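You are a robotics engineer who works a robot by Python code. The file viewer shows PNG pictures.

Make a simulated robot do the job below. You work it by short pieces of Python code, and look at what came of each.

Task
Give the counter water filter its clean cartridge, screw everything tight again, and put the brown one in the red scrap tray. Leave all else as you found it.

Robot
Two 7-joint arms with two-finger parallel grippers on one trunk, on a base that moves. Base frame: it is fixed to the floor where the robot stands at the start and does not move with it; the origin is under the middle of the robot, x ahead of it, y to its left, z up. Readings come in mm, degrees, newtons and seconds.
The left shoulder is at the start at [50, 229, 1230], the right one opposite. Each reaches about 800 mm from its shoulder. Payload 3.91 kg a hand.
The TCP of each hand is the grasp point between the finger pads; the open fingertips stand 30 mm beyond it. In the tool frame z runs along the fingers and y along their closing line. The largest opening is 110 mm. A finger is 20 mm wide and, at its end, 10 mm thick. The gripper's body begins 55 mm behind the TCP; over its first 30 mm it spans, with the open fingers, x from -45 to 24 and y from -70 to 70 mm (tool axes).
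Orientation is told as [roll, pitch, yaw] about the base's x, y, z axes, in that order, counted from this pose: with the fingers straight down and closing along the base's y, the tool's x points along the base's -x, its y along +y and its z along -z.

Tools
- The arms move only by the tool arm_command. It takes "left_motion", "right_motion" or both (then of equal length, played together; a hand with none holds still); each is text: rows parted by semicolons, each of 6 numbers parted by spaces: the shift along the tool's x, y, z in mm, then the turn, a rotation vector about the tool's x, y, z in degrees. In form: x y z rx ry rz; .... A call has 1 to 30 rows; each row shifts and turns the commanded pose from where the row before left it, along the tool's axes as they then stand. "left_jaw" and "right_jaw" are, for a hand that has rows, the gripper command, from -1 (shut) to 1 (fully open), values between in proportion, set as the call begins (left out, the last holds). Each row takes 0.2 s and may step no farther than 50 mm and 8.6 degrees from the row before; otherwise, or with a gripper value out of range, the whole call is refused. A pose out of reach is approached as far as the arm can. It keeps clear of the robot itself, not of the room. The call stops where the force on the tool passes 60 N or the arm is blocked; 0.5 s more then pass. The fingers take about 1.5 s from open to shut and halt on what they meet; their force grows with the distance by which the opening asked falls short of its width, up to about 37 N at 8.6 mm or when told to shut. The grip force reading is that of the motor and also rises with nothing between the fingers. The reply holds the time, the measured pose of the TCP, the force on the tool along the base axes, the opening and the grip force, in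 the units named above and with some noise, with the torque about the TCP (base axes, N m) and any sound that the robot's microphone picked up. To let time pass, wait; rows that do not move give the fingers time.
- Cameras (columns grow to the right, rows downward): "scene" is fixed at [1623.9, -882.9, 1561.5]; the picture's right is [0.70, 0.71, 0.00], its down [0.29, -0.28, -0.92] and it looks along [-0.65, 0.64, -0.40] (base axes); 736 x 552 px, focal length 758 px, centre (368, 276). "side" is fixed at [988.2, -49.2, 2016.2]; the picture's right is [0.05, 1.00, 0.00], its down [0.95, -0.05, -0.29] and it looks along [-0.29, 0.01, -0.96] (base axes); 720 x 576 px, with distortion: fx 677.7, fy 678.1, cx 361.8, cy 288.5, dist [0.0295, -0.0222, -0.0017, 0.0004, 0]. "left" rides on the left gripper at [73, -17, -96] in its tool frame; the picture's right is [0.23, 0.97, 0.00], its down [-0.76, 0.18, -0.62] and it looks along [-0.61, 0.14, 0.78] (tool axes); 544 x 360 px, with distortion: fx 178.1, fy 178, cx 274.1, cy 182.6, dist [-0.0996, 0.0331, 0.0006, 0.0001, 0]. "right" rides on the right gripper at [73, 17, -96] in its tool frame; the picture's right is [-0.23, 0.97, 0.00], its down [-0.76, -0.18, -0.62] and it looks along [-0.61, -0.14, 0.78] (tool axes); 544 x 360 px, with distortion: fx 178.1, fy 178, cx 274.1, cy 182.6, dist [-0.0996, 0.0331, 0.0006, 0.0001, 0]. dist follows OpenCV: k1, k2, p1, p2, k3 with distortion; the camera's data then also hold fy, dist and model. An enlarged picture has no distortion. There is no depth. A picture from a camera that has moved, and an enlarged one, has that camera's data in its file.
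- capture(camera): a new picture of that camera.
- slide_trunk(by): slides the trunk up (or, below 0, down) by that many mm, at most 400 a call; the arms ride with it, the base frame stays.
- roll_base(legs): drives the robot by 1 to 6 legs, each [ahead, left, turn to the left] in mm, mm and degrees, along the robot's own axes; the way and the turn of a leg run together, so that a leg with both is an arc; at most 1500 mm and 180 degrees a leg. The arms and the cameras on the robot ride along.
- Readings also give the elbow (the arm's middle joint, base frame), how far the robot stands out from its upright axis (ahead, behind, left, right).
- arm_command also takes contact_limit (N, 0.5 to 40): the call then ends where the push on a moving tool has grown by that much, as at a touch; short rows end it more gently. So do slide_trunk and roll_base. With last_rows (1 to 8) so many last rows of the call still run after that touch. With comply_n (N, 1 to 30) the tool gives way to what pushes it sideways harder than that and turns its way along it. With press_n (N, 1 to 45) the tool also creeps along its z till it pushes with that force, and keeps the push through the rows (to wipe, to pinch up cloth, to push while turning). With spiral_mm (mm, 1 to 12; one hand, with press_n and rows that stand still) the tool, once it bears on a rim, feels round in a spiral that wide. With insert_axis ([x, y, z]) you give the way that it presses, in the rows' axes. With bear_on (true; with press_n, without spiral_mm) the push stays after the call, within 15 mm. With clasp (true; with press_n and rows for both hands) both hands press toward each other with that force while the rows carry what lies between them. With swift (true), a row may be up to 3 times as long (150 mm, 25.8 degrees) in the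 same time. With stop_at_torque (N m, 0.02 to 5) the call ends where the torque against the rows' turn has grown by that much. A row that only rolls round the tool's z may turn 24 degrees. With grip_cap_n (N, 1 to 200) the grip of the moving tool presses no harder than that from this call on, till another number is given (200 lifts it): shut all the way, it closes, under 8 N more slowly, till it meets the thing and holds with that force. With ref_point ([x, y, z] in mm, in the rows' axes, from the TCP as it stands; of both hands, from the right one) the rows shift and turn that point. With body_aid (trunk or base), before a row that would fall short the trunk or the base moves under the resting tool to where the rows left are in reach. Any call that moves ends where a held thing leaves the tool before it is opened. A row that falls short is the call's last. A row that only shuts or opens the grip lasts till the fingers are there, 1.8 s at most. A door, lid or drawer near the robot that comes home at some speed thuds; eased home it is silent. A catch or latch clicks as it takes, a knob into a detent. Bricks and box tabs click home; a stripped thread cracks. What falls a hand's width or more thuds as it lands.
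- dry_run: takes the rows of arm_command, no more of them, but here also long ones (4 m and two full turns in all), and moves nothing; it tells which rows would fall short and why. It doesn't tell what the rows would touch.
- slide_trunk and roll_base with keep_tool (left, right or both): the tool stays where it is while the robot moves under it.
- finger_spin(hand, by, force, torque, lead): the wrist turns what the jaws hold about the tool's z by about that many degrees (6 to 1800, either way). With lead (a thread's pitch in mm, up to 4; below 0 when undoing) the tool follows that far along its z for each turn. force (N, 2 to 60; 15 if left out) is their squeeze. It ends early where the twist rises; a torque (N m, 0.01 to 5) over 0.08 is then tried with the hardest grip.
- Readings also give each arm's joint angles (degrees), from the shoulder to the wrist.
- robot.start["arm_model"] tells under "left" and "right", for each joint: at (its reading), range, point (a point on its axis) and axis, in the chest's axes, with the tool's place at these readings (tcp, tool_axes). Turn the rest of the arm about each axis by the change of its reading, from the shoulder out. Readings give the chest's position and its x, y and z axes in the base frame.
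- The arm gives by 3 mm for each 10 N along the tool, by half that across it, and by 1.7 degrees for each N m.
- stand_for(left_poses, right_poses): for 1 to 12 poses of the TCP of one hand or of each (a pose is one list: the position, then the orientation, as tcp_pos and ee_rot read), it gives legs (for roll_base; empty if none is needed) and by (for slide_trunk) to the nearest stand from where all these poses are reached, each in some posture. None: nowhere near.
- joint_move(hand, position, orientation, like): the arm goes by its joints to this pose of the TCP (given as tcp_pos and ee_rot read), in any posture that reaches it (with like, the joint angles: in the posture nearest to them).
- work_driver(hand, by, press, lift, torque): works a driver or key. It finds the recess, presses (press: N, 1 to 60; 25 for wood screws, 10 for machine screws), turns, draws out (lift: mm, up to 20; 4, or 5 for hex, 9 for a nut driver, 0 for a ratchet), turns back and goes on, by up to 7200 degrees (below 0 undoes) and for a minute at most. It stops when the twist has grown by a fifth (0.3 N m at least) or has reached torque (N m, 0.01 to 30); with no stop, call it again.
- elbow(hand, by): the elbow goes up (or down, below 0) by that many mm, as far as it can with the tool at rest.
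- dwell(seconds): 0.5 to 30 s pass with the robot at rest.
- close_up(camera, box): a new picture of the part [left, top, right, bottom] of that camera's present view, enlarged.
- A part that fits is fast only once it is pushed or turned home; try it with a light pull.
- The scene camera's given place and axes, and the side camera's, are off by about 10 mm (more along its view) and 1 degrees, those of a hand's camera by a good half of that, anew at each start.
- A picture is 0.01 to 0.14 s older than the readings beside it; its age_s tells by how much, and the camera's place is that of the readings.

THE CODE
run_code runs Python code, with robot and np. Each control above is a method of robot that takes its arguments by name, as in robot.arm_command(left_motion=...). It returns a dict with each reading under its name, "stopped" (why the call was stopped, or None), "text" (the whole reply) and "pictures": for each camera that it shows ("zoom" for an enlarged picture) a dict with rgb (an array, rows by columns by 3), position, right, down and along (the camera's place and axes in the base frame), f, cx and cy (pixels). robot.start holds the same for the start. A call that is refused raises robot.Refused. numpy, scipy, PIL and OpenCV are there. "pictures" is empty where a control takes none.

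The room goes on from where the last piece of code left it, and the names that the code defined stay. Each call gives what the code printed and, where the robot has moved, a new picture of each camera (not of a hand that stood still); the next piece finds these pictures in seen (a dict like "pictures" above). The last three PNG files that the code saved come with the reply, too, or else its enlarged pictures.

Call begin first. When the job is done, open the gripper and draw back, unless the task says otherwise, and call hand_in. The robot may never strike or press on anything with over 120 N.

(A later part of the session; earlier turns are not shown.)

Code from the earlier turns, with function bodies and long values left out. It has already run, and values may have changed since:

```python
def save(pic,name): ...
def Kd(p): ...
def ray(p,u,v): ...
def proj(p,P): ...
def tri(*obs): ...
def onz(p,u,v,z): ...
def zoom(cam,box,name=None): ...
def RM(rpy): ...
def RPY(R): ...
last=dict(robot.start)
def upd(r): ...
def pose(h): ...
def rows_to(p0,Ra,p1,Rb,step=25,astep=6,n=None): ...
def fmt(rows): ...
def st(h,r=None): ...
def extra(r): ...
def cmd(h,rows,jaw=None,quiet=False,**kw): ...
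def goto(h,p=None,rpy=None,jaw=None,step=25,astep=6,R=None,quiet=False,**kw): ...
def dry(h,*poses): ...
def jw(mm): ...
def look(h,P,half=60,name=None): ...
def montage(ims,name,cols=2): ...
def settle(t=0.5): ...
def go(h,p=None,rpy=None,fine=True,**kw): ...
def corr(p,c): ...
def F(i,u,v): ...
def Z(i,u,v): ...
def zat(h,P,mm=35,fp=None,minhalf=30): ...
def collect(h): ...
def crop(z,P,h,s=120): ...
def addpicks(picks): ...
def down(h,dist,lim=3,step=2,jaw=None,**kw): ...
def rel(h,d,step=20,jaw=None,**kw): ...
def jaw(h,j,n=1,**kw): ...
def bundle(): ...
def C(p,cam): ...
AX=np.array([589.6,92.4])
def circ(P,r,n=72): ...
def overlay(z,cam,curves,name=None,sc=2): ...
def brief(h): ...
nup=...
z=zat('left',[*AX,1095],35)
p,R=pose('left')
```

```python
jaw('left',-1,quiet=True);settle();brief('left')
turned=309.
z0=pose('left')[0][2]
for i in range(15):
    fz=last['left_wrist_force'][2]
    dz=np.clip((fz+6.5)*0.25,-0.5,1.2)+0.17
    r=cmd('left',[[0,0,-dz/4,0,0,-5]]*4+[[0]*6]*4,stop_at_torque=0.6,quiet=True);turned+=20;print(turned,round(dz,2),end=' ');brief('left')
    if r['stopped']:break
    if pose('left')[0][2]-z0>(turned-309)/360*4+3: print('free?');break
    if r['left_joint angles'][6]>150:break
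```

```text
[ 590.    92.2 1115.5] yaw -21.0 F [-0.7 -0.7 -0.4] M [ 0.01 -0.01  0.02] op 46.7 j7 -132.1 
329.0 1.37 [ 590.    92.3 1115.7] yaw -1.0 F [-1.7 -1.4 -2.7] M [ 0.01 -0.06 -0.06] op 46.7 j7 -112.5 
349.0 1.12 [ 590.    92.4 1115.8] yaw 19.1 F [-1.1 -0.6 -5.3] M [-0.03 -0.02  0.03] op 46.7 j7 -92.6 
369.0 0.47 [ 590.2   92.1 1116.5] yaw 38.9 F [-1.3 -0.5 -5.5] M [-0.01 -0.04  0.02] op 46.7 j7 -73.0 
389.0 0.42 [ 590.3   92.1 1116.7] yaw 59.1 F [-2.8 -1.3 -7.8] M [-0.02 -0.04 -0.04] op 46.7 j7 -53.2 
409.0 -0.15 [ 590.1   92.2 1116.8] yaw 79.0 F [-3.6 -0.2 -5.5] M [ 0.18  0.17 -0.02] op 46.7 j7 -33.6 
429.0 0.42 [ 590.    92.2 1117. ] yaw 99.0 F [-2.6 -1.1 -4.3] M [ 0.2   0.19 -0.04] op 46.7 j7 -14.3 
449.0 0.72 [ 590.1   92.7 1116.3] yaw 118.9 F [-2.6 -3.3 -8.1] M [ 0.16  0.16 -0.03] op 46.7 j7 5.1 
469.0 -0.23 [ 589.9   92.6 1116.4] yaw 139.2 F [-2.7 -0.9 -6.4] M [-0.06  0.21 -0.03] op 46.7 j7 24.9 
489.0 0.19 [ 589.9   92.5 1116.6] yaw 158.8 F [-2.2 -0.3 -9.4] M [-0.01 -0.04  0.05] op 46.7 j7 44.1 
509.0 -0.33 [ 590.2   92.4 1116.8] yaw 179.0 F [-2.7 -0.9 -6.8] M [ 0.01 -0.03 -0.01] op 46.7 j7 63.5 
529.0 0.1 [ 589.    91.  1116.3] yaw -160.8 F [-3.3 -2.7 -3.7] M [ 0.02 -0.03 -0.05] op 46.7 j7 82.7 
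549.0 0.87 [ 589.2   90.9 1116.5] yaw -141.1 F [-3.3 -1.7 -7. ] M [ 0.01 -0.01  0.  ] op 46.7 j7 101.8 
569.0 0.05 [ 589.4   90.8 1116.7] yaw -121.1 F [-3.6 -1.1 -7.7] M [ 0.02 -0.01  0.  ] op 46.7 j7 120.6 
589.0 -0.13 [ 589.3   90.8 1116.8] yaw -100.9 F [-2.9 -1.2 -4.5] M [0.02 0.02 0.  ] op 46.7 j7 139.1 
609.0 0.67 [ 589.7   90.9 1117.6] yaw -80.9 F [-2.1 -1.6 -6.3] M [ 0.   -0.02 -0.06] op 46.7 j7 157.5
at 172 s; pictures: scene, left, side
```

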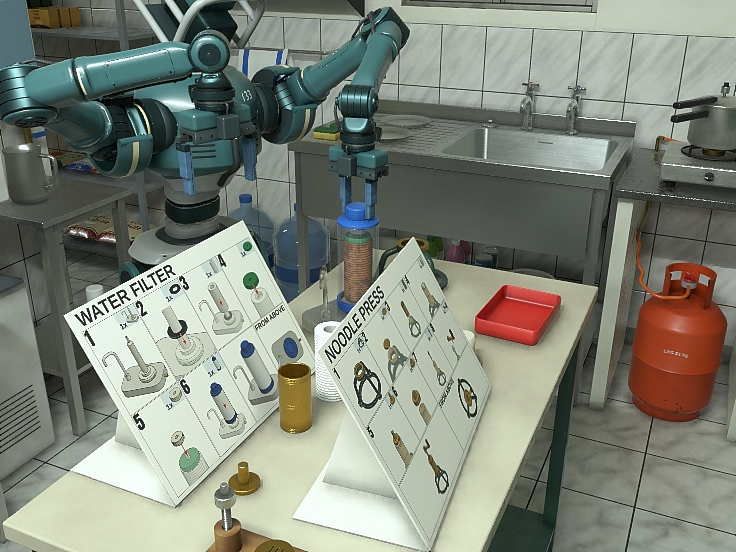

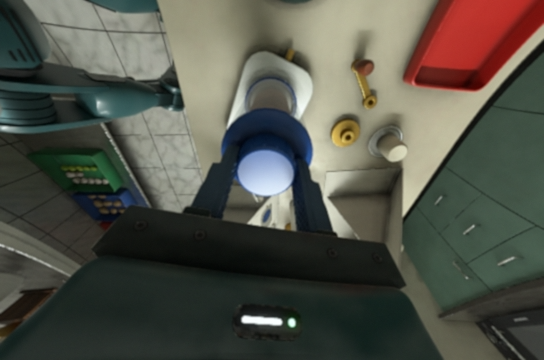

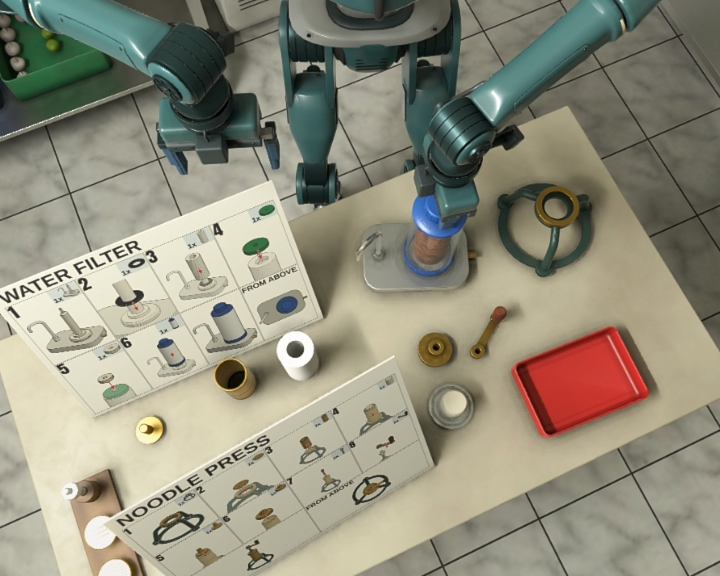

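```python
cmd('left',[[0,0,1,0,0,0]]*2+[[0]*6]*3,quiet=True);brief('left')
jaw('left',jw(64),quiet=True);settle();brief('left')
cmd('left',[[0,0,0,0,0,20]]*15,quiet=True);settle();brief('left')
jaw('left',-1,quiet=True);settle();brief('left')
z0=pose('left')[0][2];t0=turned
for i in range(15):
    fz=last['left_wrist_force'][2]
    dz=np.clip((fz+6.5)*0.25,-0.5,1.2)+0.17
    r=cmd('left',[[0,0,-dz/4,0,0,-5]]*4+[[0]*6]*4,stop_at_torque=0.6,quiet=True);turned+=20;print(turned,round(dz,2),end=' ');brief('left')
    if r['stopped']:break
    if pose('left')[0][2]-z0>(turned-t0)/360*3+2.5: print('free?');break
    if r['left_joint angles'][6]>150:break
zoom('scene',[310,240,410,340],'a.png');
```

```text
[ 589.7   90.9 1117.6] yaw -80.9 F [-2.3 -0.1 -4.4] M [-0.01  0.    0.  ] op 46.7 j7 157.5 
[ 589.7   90.9 1117.6] yaw -80.9 F [ 0.  -0.9 -0.1] M [-0.01 -0.01 -0.01] op 63.6 j7 157.6 
[ 590.3   91.8 1117.1] yaw -21.0 F [-0.1  0.9  0.3] M [-0.01 -0.02 -0.03] op 63.6 j7 -132.3 
[ 590.2   91.3 1117.1] yaw -21.1 F [-2.8 -1.5  0.6] M [ 0.01 -0.01  0.05] op 47.0 j7 -132.4 
629.0 1.37 [ 590.2   91.4 1117.3] yaw -0.9 F [-2.1 -1.9 -0.3] M [ 0.02 -0.05 -0.04] op 47.0 j7 -112.6 
649.0 1.37 [ 590.1   91.5 1117.5] yaw 19.1 F [-2.2 -0.2 -3. ] M [-0.02 -0.01  0.02] op 47.0 j7 -92.6 
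669.0 1.04 [ 590.1   91.6 1117.7] yaw 39.2 F [-3.1  0.  -6.6] M [ 0.   -0.06 -0.02] op 47.0 j7 -72.8 
689.0 0.15 [ 591.1   92.6 1118.5] yaw 59.1 F [-3.2  2.5 -4.6] M [-0.03  0.03 -0.05] op 47.0 j7 -53.2 
709.0 0.65 [ 591.3   92.6 1118.8] yaw 79.2 F [-3.6  1.1 -6.6] M [-0.02  0.03 -0.04] op 47.0 j7 -33.9 
729.0 0.15 [ 590.6   92.6 1118.8] yaw 99.1 F [-2.8  1.6 -5.3] M [ 0.01 -0.04 -0.05] op 47.0 j7 -14.1 
749.0 0.47 [ 589.3   92.2 1119.6] yaw 119.0 F [-2.1  2.2 -6.5] M [ 0.1   0.2  -0.03] op 47.0 j7 5.6 
769.0 0.17 [ 589.2   92.3 1119.8] yaw 139.2 F [-2.9 -3.4 -6.2] M [ 0.18  0.16 -0.07] op 47.0 j7 24.9 
789.0 0.24 [ 589.3   92.1 1120. ] yaw 159.1 F [-3.6  0.6 -6.5] M [ 0.16  0.14 -0.06] op 47.0 j7 44.3 
809.0 0.17 [ 589.1   92.  1120.1] yaw 179.1 F [-3.6 -1.8 -4.4] M [ 0.24  0.17 -0.06] op 47.0 j7 63.3 
829.0 0.7 [ 589.    92.5 1120.5] yaw -161.0 F [-1.6 -2.3 -8.1] M [ 0.2   0.14 -0.05] op 47.0 j7 82.6 
849.0 -0.23 [ 590.1   91.8 1120.3] yaw -140.8 F [-3.4 -2.3 -9.2] M [ 0.    0.38 -0.07] op 47.0 j7 101.6 
869.0 -0.33 [ 589.8   91.7 1120.4] yaw -121.1 F [-2.3 -0.6 -9.8] M [ 0.04  0.03 -0.05] op 47.0 j7 120.3 
889.0 -0.33 [ 589.7   91.7 1120.5] yaw -100.8 F [-4.3  0.7 -5.5] M [-0.07  0.31 -0.01] op 47.0 j7 139.4 
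909.0 0.42 [ 590.    91.7 1120.7] yaw -81.0 F [-3.1 -1.1 -8.1] M [-0.19  0.14 -0.04] op 47.0 j7 157.4
at 206 s; pictures: scene, left, side, a.png
```

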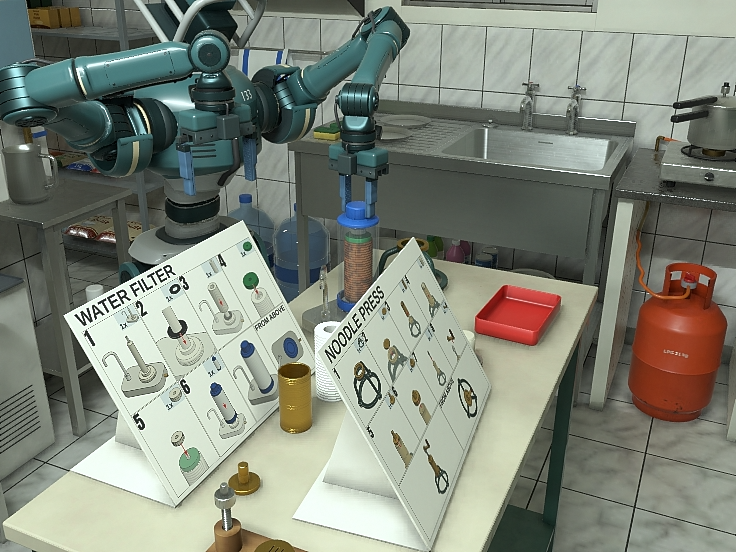

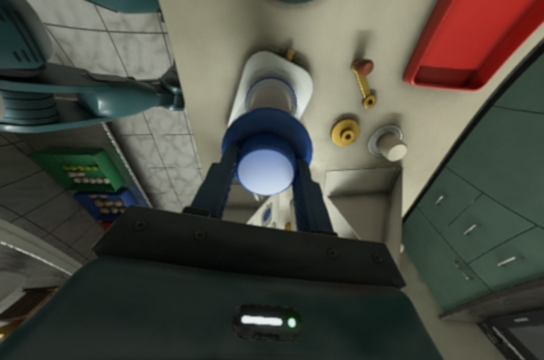

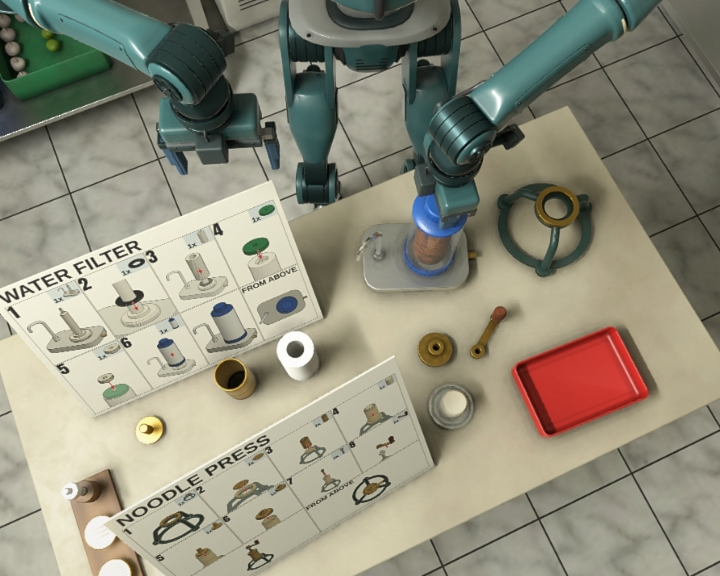

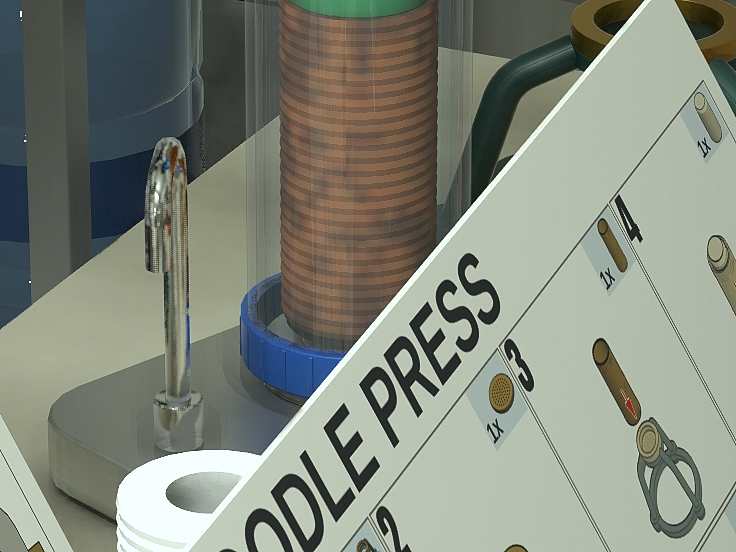

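```python
def unstroke(pull=7):
    global turned
    cmd('left',[[0,0,1,0,0,0]]*2+[[0]*6]*3,quiet=True);brief('left')
    jaw('left',jw(64),quiet=True);settle();brief('left')
    cmd('left',[[0,0,0,0,0,20]]*15,quiet=True);settle();brief('left')
    jaw('left',-1,quiet=True);settle();brief('left')
    cmd('left',[[0,0,-1,0,0,0]]*2+[[0]*6]*3,quiet=True);brief('left')
    z0=pose('left')[0][2];t0=turned
    for i in range(15):
        fz=last['left_wrist_force'][2]
        dz=np.clip((fz+pull)*0.25,-0.5,1.2)+0.17
        r=cmd('left',[[0,0,-dz/4,0,0,-5]]*4+[[0]*6]*4,stop_at_torque=0.6,quiet=True);turned+=20;print(turned,round(dz,2),end=' ');brief('left')
        if r['stopped']:break
        if pose('left')[0][2]-z0>(turned-t0)/360*3+2.5: print('free?');break
        if r['left_joint angles'][6]>150:break
unstroke()
zoom('scene',[310,240,410,340],'a.png');
```

```text
[ 589.8   91.7 1120.7] yaw -81.0 F [-0.7  0.8 -0.8] M [-0.16  0.2   0.07] op 47.0 j7 157.5 
[ 589.7   91.7 1120.6] yaw -81.0 F [0.5 0.2 0.5] M [-0.03  0.   -0.02] op 64.2 j7 157.5 
[ 589.9   92.  1120.5] yaw -20.9 F [ 0.3 -0.6  0.5] M [-0.01 -0.04 -0.01] op 64.2 j7 -132.1 
[ 589.9   92.1 1120.6] yaw -20.8 F [ 0.7 -0.4 -0.2] M [ 0.01 -0.02  0.03] op 47.0 j7 -132.1 
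[ 589.9   92.1 1120.6] yaw -20.8 F [-0.8 -0.1 -5.9] M [-0.01 -0.02  0.01] op 47.0 j7 -132.0 
929.0 0.44 [ 590.1   92.2 1120.8] yaw -1.1 F [-2.8 -1.7 -9. ] M [ 0.   -0.05 -0.05] op 47.0 j7 -112.5 
949.0 -0.33 [ 590.2   91.6 1122.1] yaw 19.1 F [-1.1  1.  -6.3] M [-0.03 -0.02  0.01] op 47.0 j7 -92.7 
969.0 0.35 [ 590.4   91.7 1122.3] yaw 39.2 F [-3.1 -1.7 -9.4] M [-0.02 -0.05 -0.07] op 47.0 j7 -72.9 
989.0 -0.33 [ 590.7   91.7 1122.6] yaw 59.2 F [-2.9  2.1 -5.5] M [-0.03  0.04 -0.04] op 47.0 j7 -53.3 
1009.0 0.55 [ 590.    91.8 1122.6] yaw 79.2 F [-2.   1.  -5.8] M [ 0.16  0.21 -0.06] op 47.0 j7 -33.4 
1029.0 0.47 [ 589.7   90.9 1121.6] yaw 99.0 F [-1.3 -0.6 -5.4] M [0.19 0.22 0.06] op 47.0 j7 -14.0 
1049.0 0.57 [ 589.9   91.  1121.8] yaw 119.0 F [-3.7 -3.8 -9.5] M [ 0.16  0.18 -0.04] op 47.0 j7 5.3 
1069.0 -0.33 [ 589.7   90.8 1121.9] yaw 139.0 F [-3.6 -1.3 -6.5] M [ 0.21  0.16 -0.03] op 47.0 j7 24.4 
1089.0 0.3 [ 591.3   91.4 1123.3] yaw 159.2 F [-1.2 -0.3 -3.9] M [-0.05  0.21 -0.03] op 47.0 j7 43.8 
1109.0 0.94 [ 590.6   91.5 1124.5] yaw 178.9 F [-0.4  0.3 -3.3] M [ 0.05  0.05 -0.02] op 47.0 j7 63.2 
1129.0 1.1 [ 591.3   91.8 1126.7] yaw -160.8 F [-0.2 -0.6 -2.7] M [-0.05 -0.02 -0.02] op 47.0 j7 82.3 
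free?
at 233 s; pictures: scene, left, side, a.png
```

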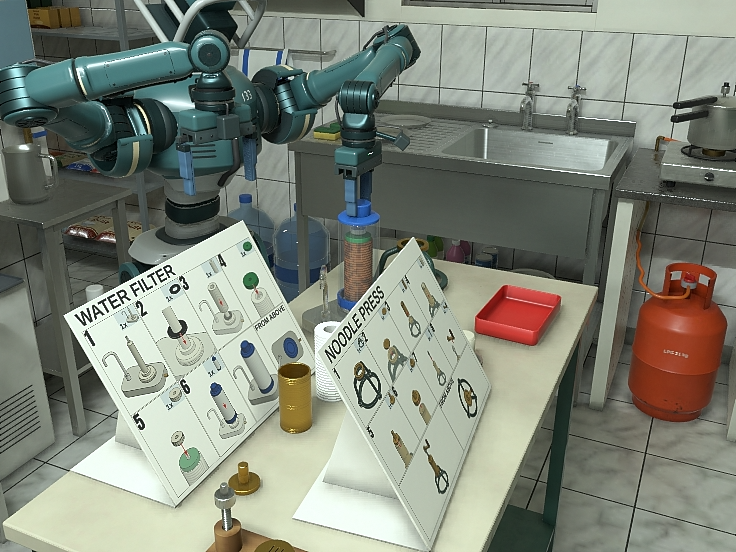

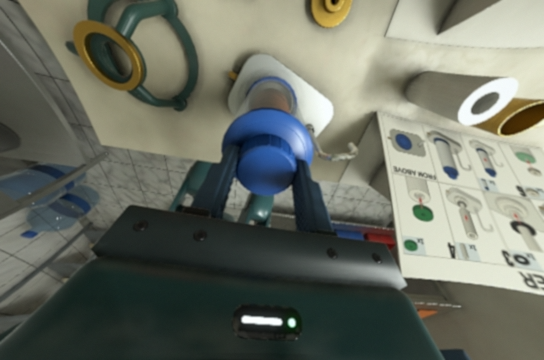

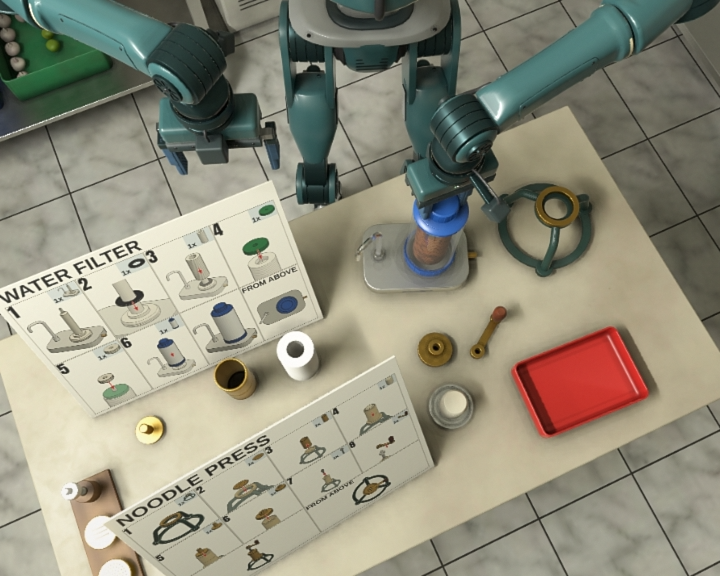

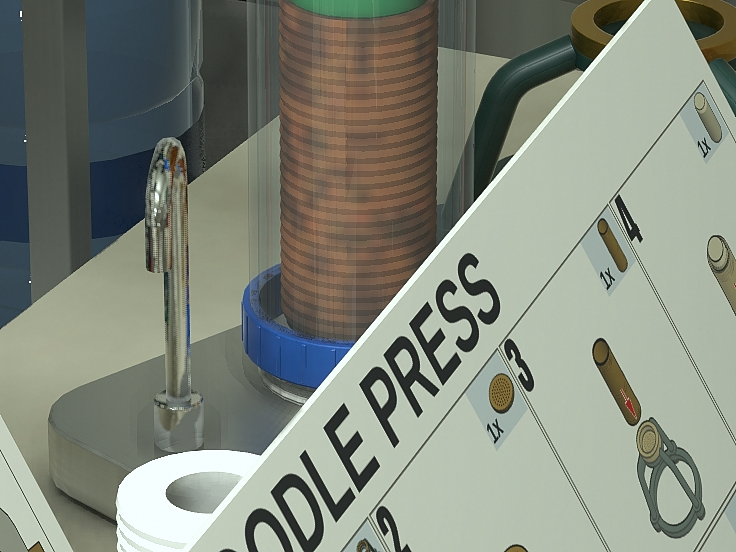

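```python
r=rel('left',[0,0,25],step=5,contact_limit=5)
settle()
p,R=pose('left')
d=robot.dry_run(left_motion=fmt(rows_to(p,R,[*AX,1320],R,n=6)));print(d['text'])
if not r['stopped']:
    r=goto('left',[590.2,92,1240],step=10,contact_limit=5)
    settle();st('left')
zoom('scene',[290,130,430,330],'a.png');
```

```text
left pos [591.6, 92.7, 1151.2] rot [0.0, 0.0, -160.8] F [0.5, -0.1, 1.2] M [-0.02, 0.02, 0.02] open 0.0 grip 26.8 J [122.1, 22.2, -112.4, 92.6, -60.6, 80.7, 81.3] stop stopped in row 5 (left hand): the held thing left the tool; the commanded pose is now the measured one
  >> left joints allow a turn about the tool's z of: [260.0, -110.0] | stops so far: 1 | stopped in row 5 (left hand): the held thing left the tool; the commanded pose is now the measured one
every row is in reach
at 236 s; pictures: scene, left, side, a.png
```

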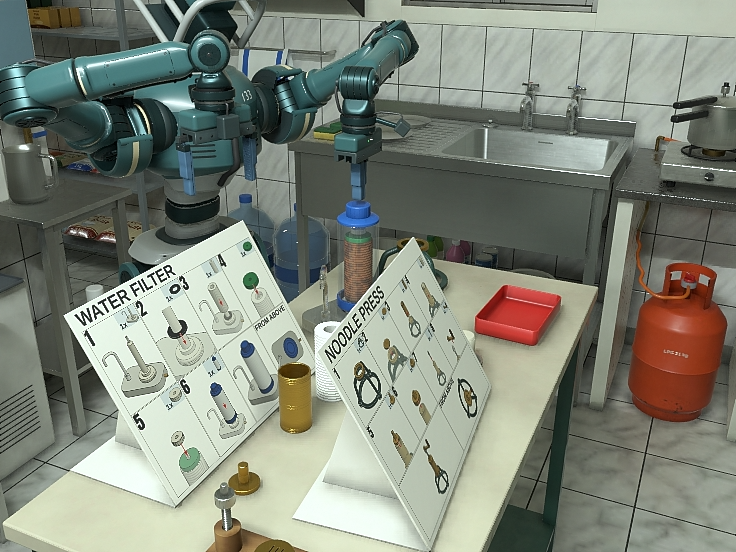

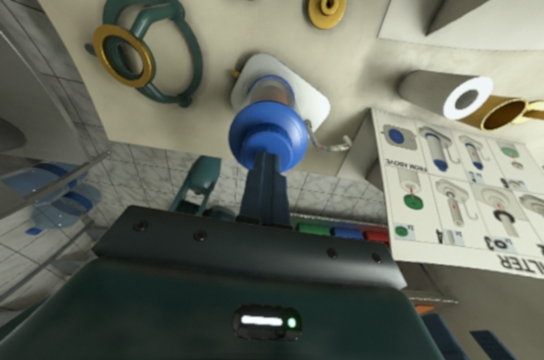

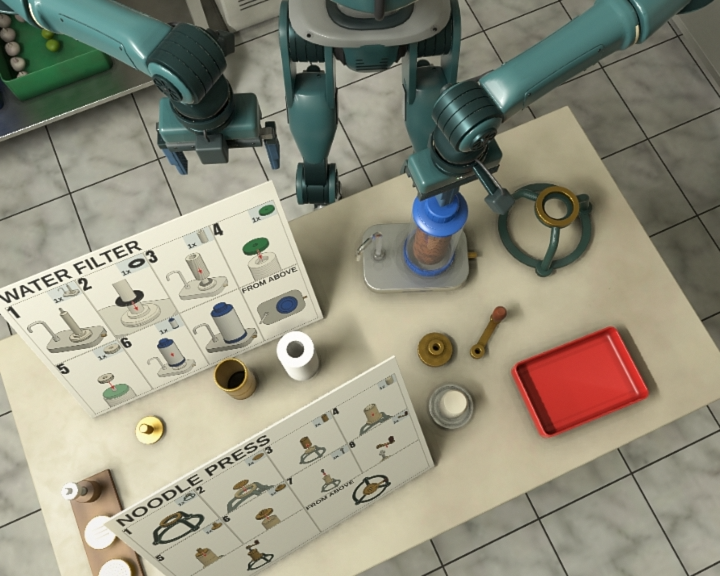

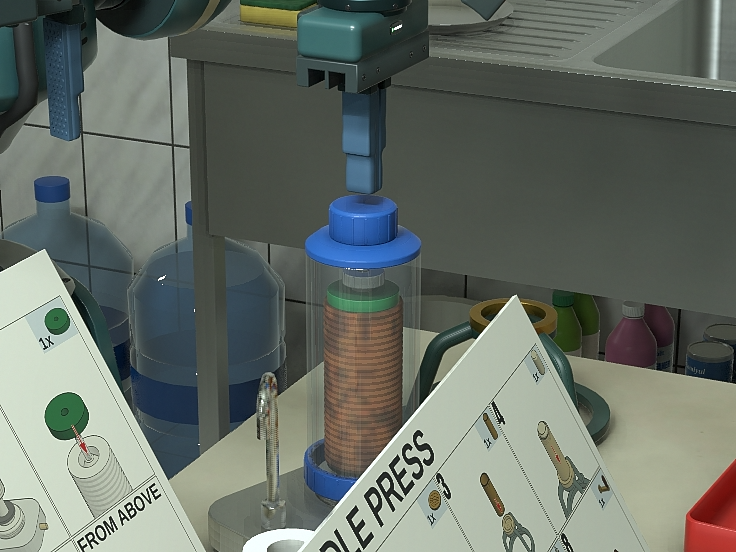

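```python
a=zoom('scene',[310,240,410,340]);b=zoom('scene',[310,160,410,260]);c=zoom('side',[340,190,500,310])
go('left',[590,92,1160],jaw=jw(70))
go('left',[590,92,1160],[0,0,90],astep=8)
z=zat('left',[*AX,1100],45);p,R=pose('left')
o=overlay(z,'left',[circ([590,92,1109.5],24),circ([590,92,1089],24)],sc=1)
montage([a,b,c,o],'a.png')
```

```text
left pos [589.9, 92.8, 1157.7] rot [0.0, 0.0, -160.8] F [0.5, 0.9, -0.2] M [-0.04, -0.07, -0.03] open 69.8 grip 0.1 J [122.6, 22.3, -111.8, 92.2, -60.1, 81.6, 81.1] stop None
left pos [588.4, 91.6, 1160.6] rot [0.1, 0.0, 89.9] F [1.1, 0.1, 0.4] M [-0.04, -0.01, 0.03] open 69.8 grip 0.0 J [112.4, 24.9, -97.6, 92.5, -69.6, 91.2, -23.7] stop None
at 243 s; pictures: scene, left, side, a.png
```

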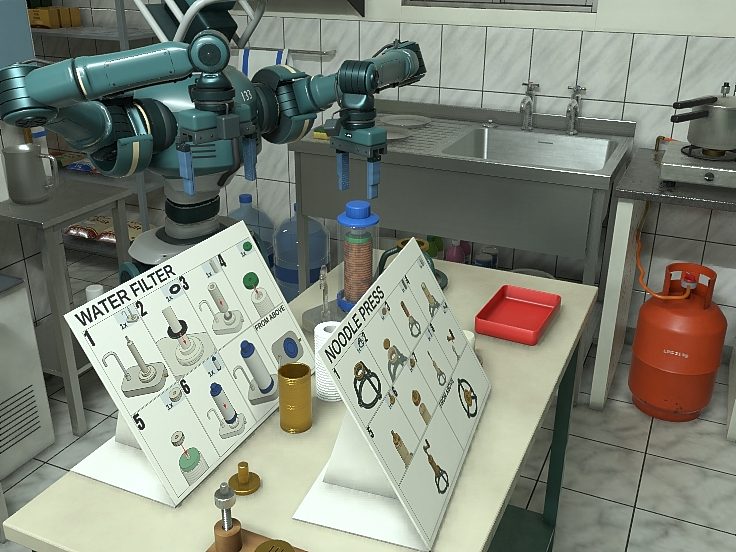

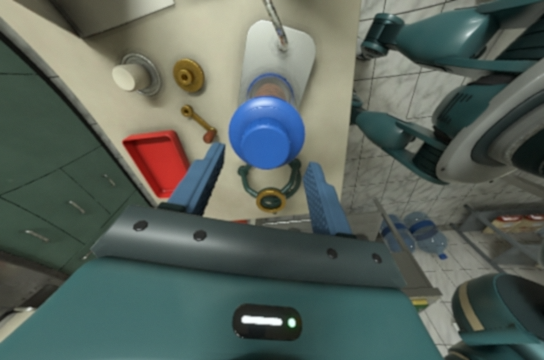

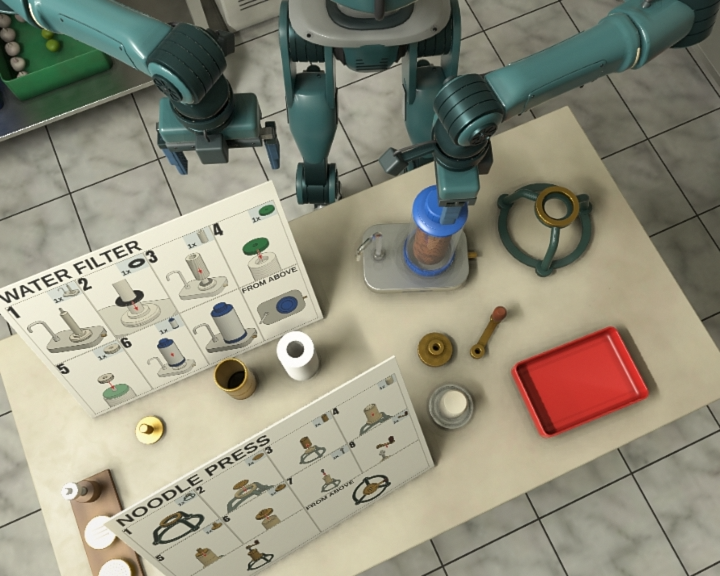

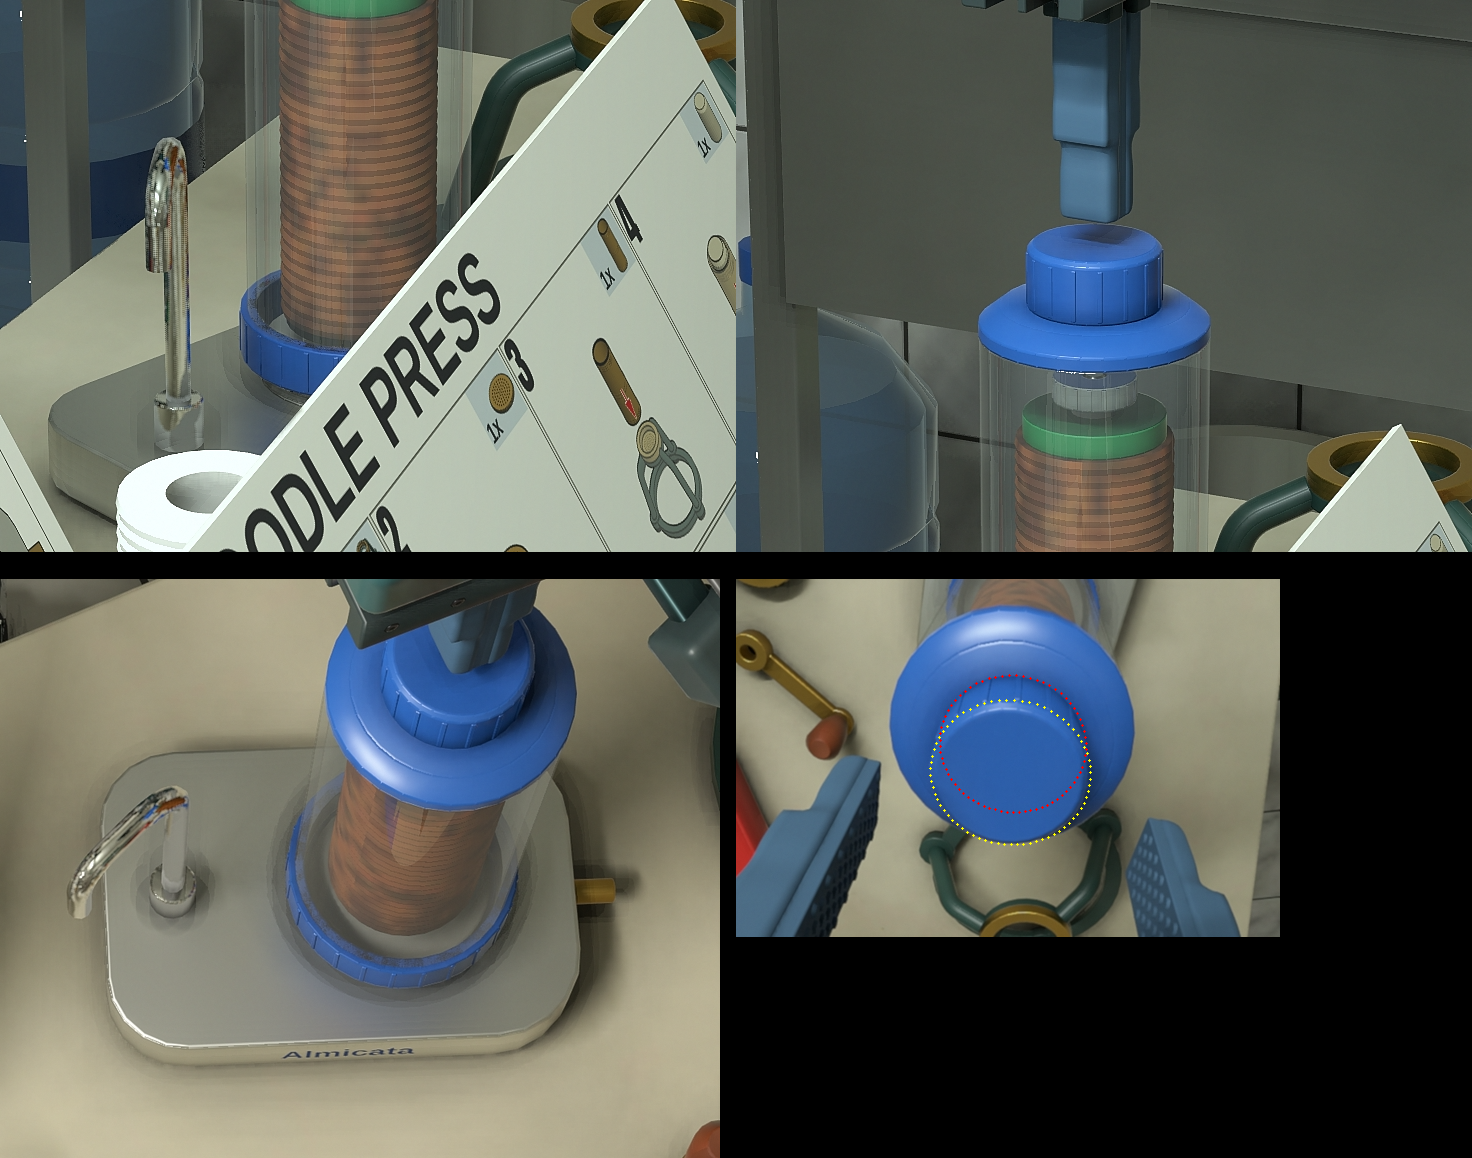

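```python
go('left',[590.3,92,1135],[0,0,90])
down('left',14,lim=4,step=2,quiet=True)
go('left',[590.3,92,1121.3])
z=zat('left',[*AX,1100],35);p,R=pose('left')
o=overlay(z,'left',[circ([p[0],p[1],1109.5],24),circ([p[0],p[1],1089],24)],sc=1)
jaw('left',-1,quiet=True);settle();st('left')
ims=[o,zat('left',[*AX,1100],35)]
for i in range(6):
    r=cmd('left',[[0,0,-1.5,0,0,0]]*2+[[0]*6]*3,quiet=True);brief('left');print('grip',r['left_grip_force'])
    if r['stopped'] or r['left_wrist_force'][2]<-9: break
ims+=[zat('left',pose('left')[0]-[0,0,20],35),zoom('scene',[300,170,420,330])]
montage(ims,'a.png')
```

```text
left pos [589.5, 91.7, 1133.6] rot [-0.1, 0.1, 89.8] F [-0.2, 0.2, -0.2] M [-0.01, 0.0, -0.02] open 69.8 grip 0.0 J [110.7, 24.9, -100.1, 93.8, -71.3, 87.9, -23.4] stop None
left pos [591.1, 92.4, 1121.0] rot [0.1, 0.0, 89.8] F [-0.1, -0.3, 0.2] M [0.03, 0.03, -0.04] open 69.8 grip 0.0 J [109.5, 25.1, -100.7, 94.3, -72.6, 86.7, -23.1] stop None
left pos [590.5, 91.0, 1121.2] rot [0.1, 0.0, 89.8] F [-0.9, -0.7, -0.4] M [0.0, -0.03, -0.04] open 46.9 grip 37.0 J [109.5, 25.1, -100.6, 94.4, -72.5, 86.7, -23.1] stop None
[ 589.8   91.7 1123.5] yaw 89.8 F [-0.8  1.  -2.7] M [ 0.03 -0.01 -0.03] op 46.9 j7 -23.2 
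grip 36.7
[ 591.    90.9 1126.5] yaw 89.8 F [ 0.3 -0.7 -3. ] M [ 0.01 -0.01  0.01] op 46.9 j7 -23.2 
grip 36.8
[ 592.3   91.5 1129.3] yaw 89.8 F [ 0.7 -0.1 -2.7] M [0.02 0.01 0.03] op 46.9 j7 -23.5 
grip 36.9
[ 590.4   91.7 1133.4] yaw 89.8 F [-0.6  0.1 -3.9] M [0.03 0.   0.01] op 46.9 j7 -23.5 
grip 37.0
[ 590.3   92.7 1136.2] yaw 89.8 F [ 0.4 -1.1 -3.5] M [0.04 0.02 0.04] op 46.9 j7 -23.6 
grip 37.2
[ 590.7   91.7 1139.1] yaw 89.8 F [-0.5 -0.6 -1.7] M [ 0.02  0.01 -0.01] op 46.9 j7 -23.7 
grip 36.6
at 258 s; pictures: scene, left, side, a.png
```

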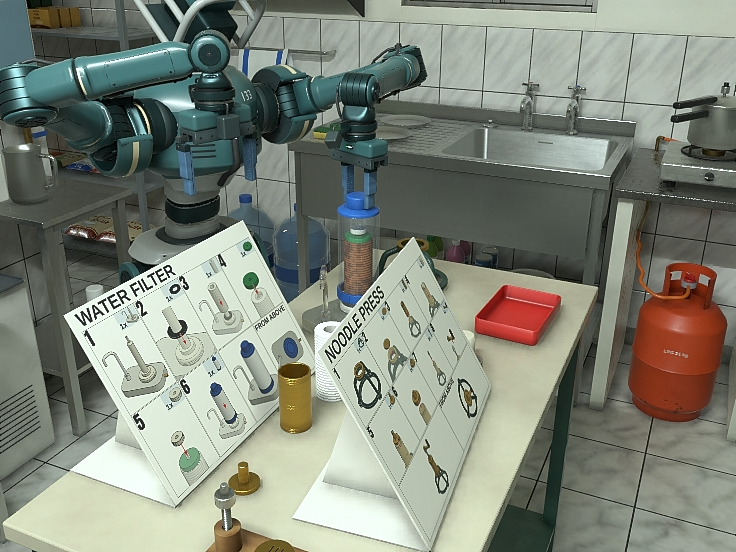

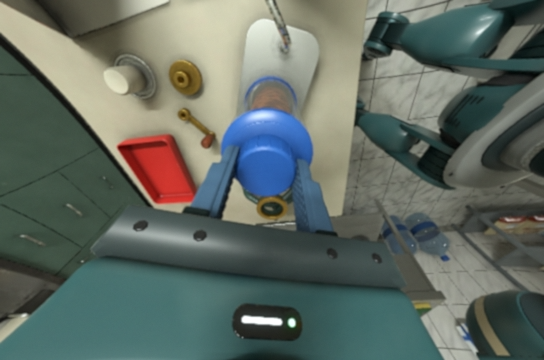

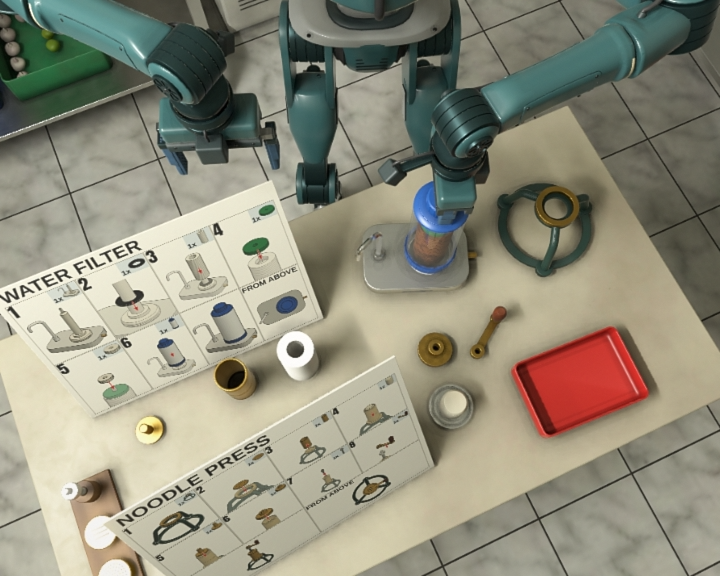

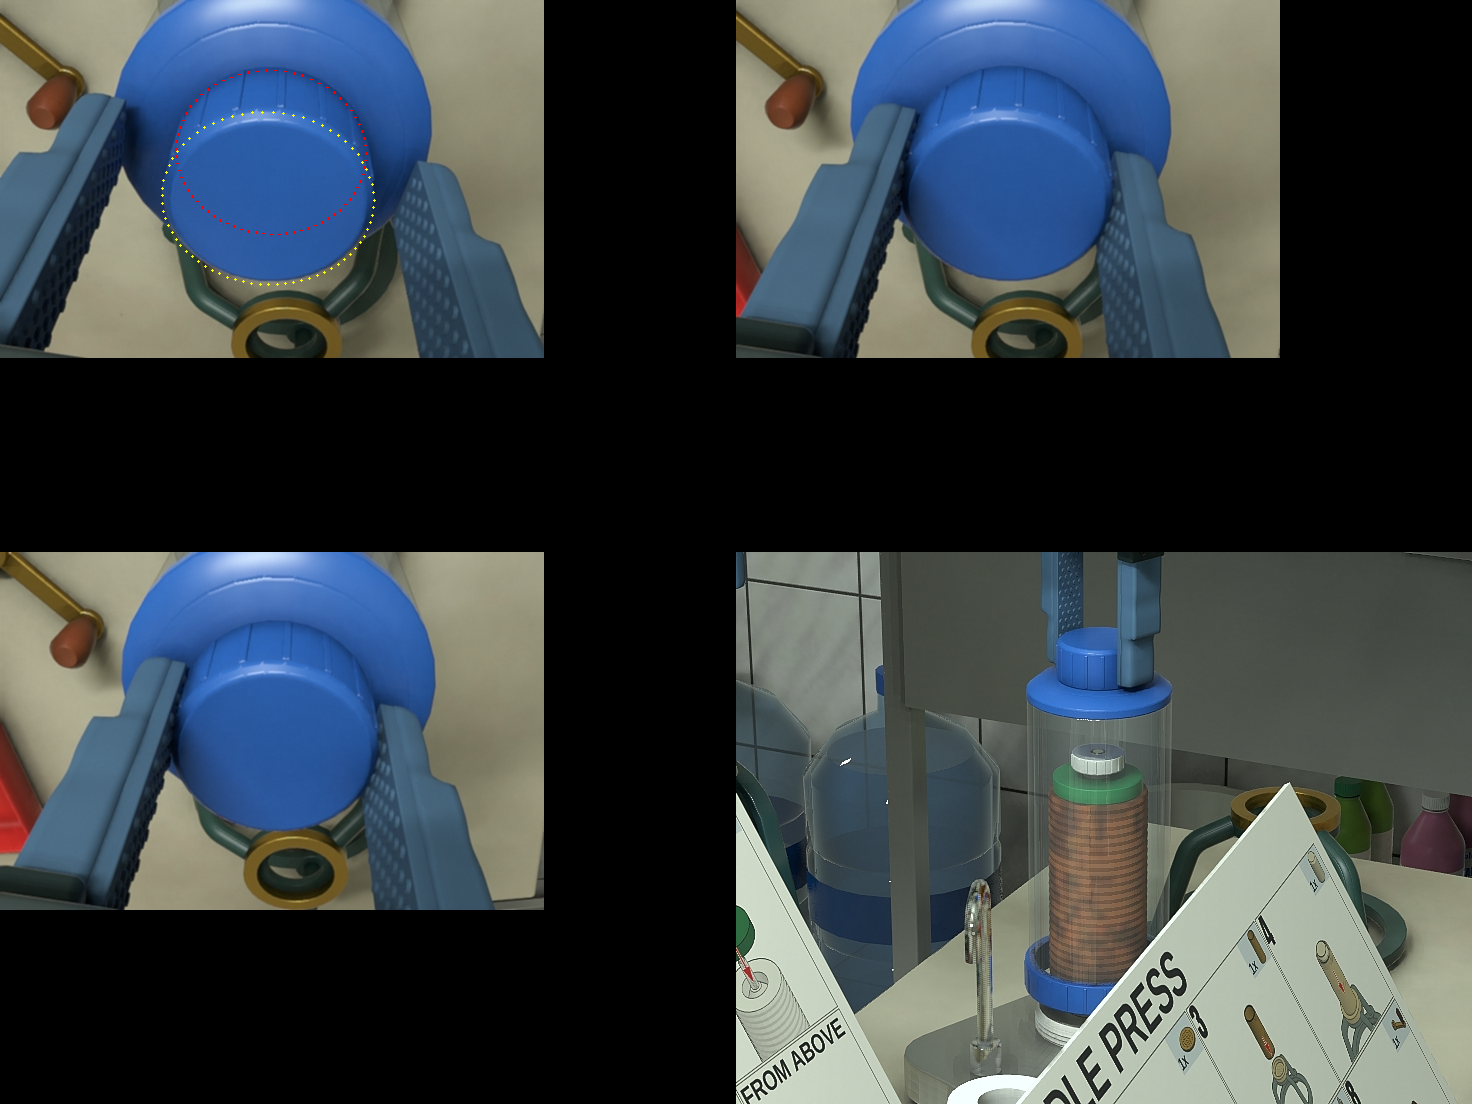

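```python
for zt in (1165,1200,1240,1280,1310):
    p,R=pose('left')
    r=rel('left',[0,0,zt-p[2]],step=4,quiet=True);
    if r['stopped']: st('left');break
    settle();brief('left')
    if np.hypot(*last['left_wrist_force'][:2])>3 or last['left_wrist_force'][2]<-6: break
st('left')
ims=[zat('left',pose('left')[0]-[0,0,20],35),zoom('scene',[280,90,440,330])]
montage(ims,'a.png')
```

```text
[ 590.9   91.3 1164.1] yaw 89.8 F [-0.3  0.  -2.7] M [-0.03  0.   -0.01] op 46.9 j7 -24.4 
[ 589.5   92.  1201.6] yaw 89.8 F [-0.4 -0.3 -2. ] M [-0.01  0.   -0.02] op 46.9 j7 -25.5 
[ 591.7   90.7 1240.3] yaw 89.8 F [-0.6 -0.8 -2.7] M [-0.01 -0.03  0.  ] op 46.9 j7 -27.5 
[ 591.2   91.2 1280.1] yaw 89.8 F [-0.4 -0.9 -2.7] M [-0.01  0.    0.02] op 46.9 j7 -29.4 
[ 591.1   91.8 1308.3] yaw 89.8 F [ 1.1 -1.1 -2.4] M [0.01 0.02 0.01] op 46.9 j7 -32.2 
left pos [591.1, 91.8, 1308.3] rot [0.1, 0.0, 89.8] F [1.1, -1.1, -2.4] M [0.01, 0.02, 0.01] open 46.9 grip 36.9 J [126.6, 18.3, -95.4, 73.5, -57.9, 105.6, -32.2] stop None
at 271 s; pictures: scene, left, side, a.png
```

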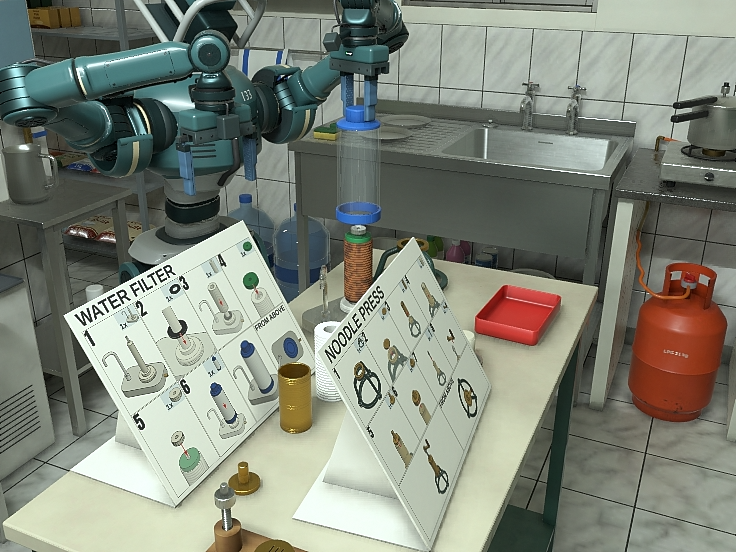

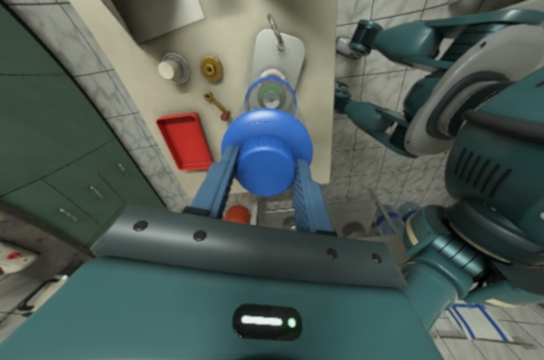

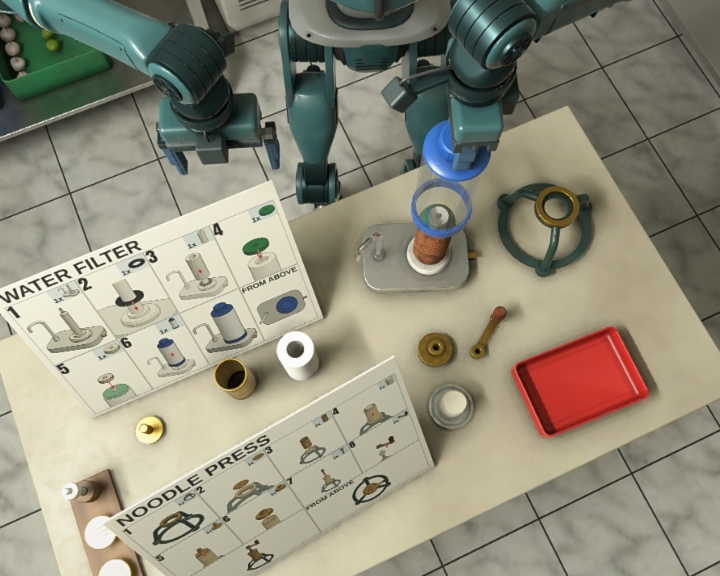

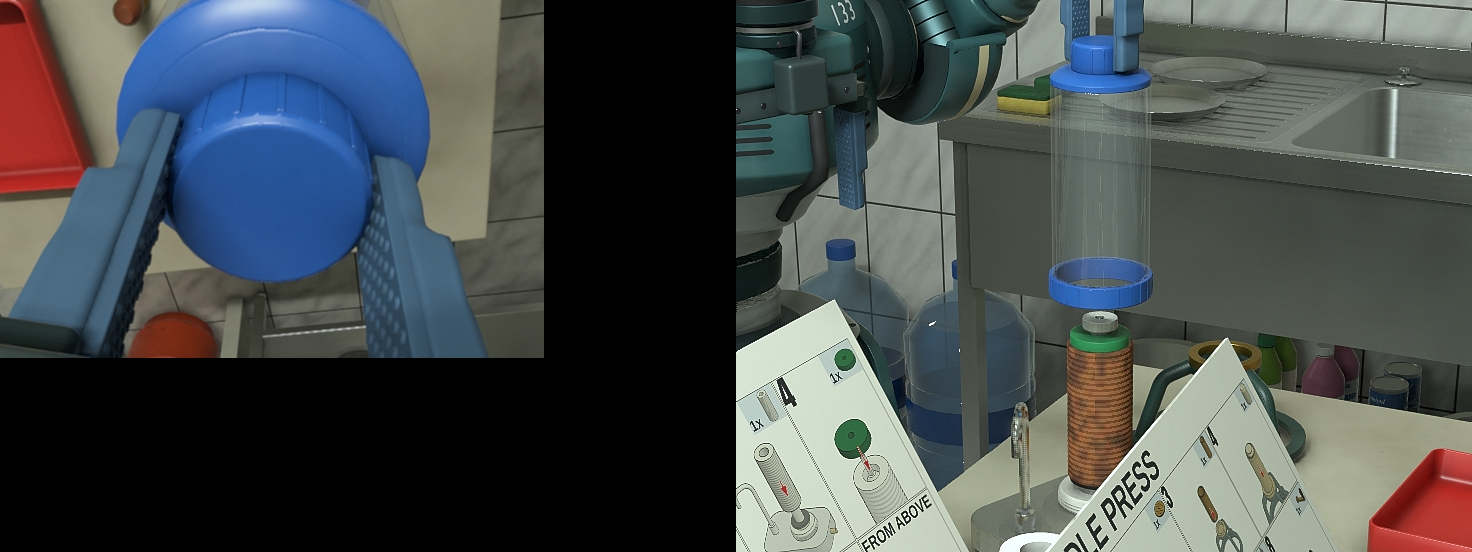

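```python
dry('left',([680,270,1300],[0,0,90]),([690,285,1150],[0,0,90]),([662,425,1140],[0,0,90]),([662,425,1085],[0,0,90]))
for p in ([640,190,1305],[690,285,1240],[690,300,1150],[664,425,1140]):
    r=goto('left',p,[0,0,90],step=10,quiet=True)
    if r['stopped']: break
    settle();brief('left')
zoom('side',[470,150,720,400],'a.png');
```

```text
every row is in reach
[ 638.   189.2 1305.4] yaw 90.3 F [ 0.3 -0.5 -2.1] M [0.01 0.01 0.02] op 46.9 j7 -47.8 
[ 690.8  284.7 1240.1] yaw 89.8 F [ 0.2 -0.5 -3.1] M [ 0.04 -0.01 -0.02] op 46.9 j7 -63.6 
[ 692.1  299.9 1151.5] yaw 90.1 F [ 0.5 -0.3 -1.3] M [ 0.01 -0.01 -0.04] op 46.9 j7 -61.5 
[ 663.2  425.1 1139. ] yaw 90.2 F [-0.6  0.  -2.8] M [ 0.01  0.   -0.01] op 46.9 j7 -74.9
at 284 s; pictures: scene, left, side, a.png
```

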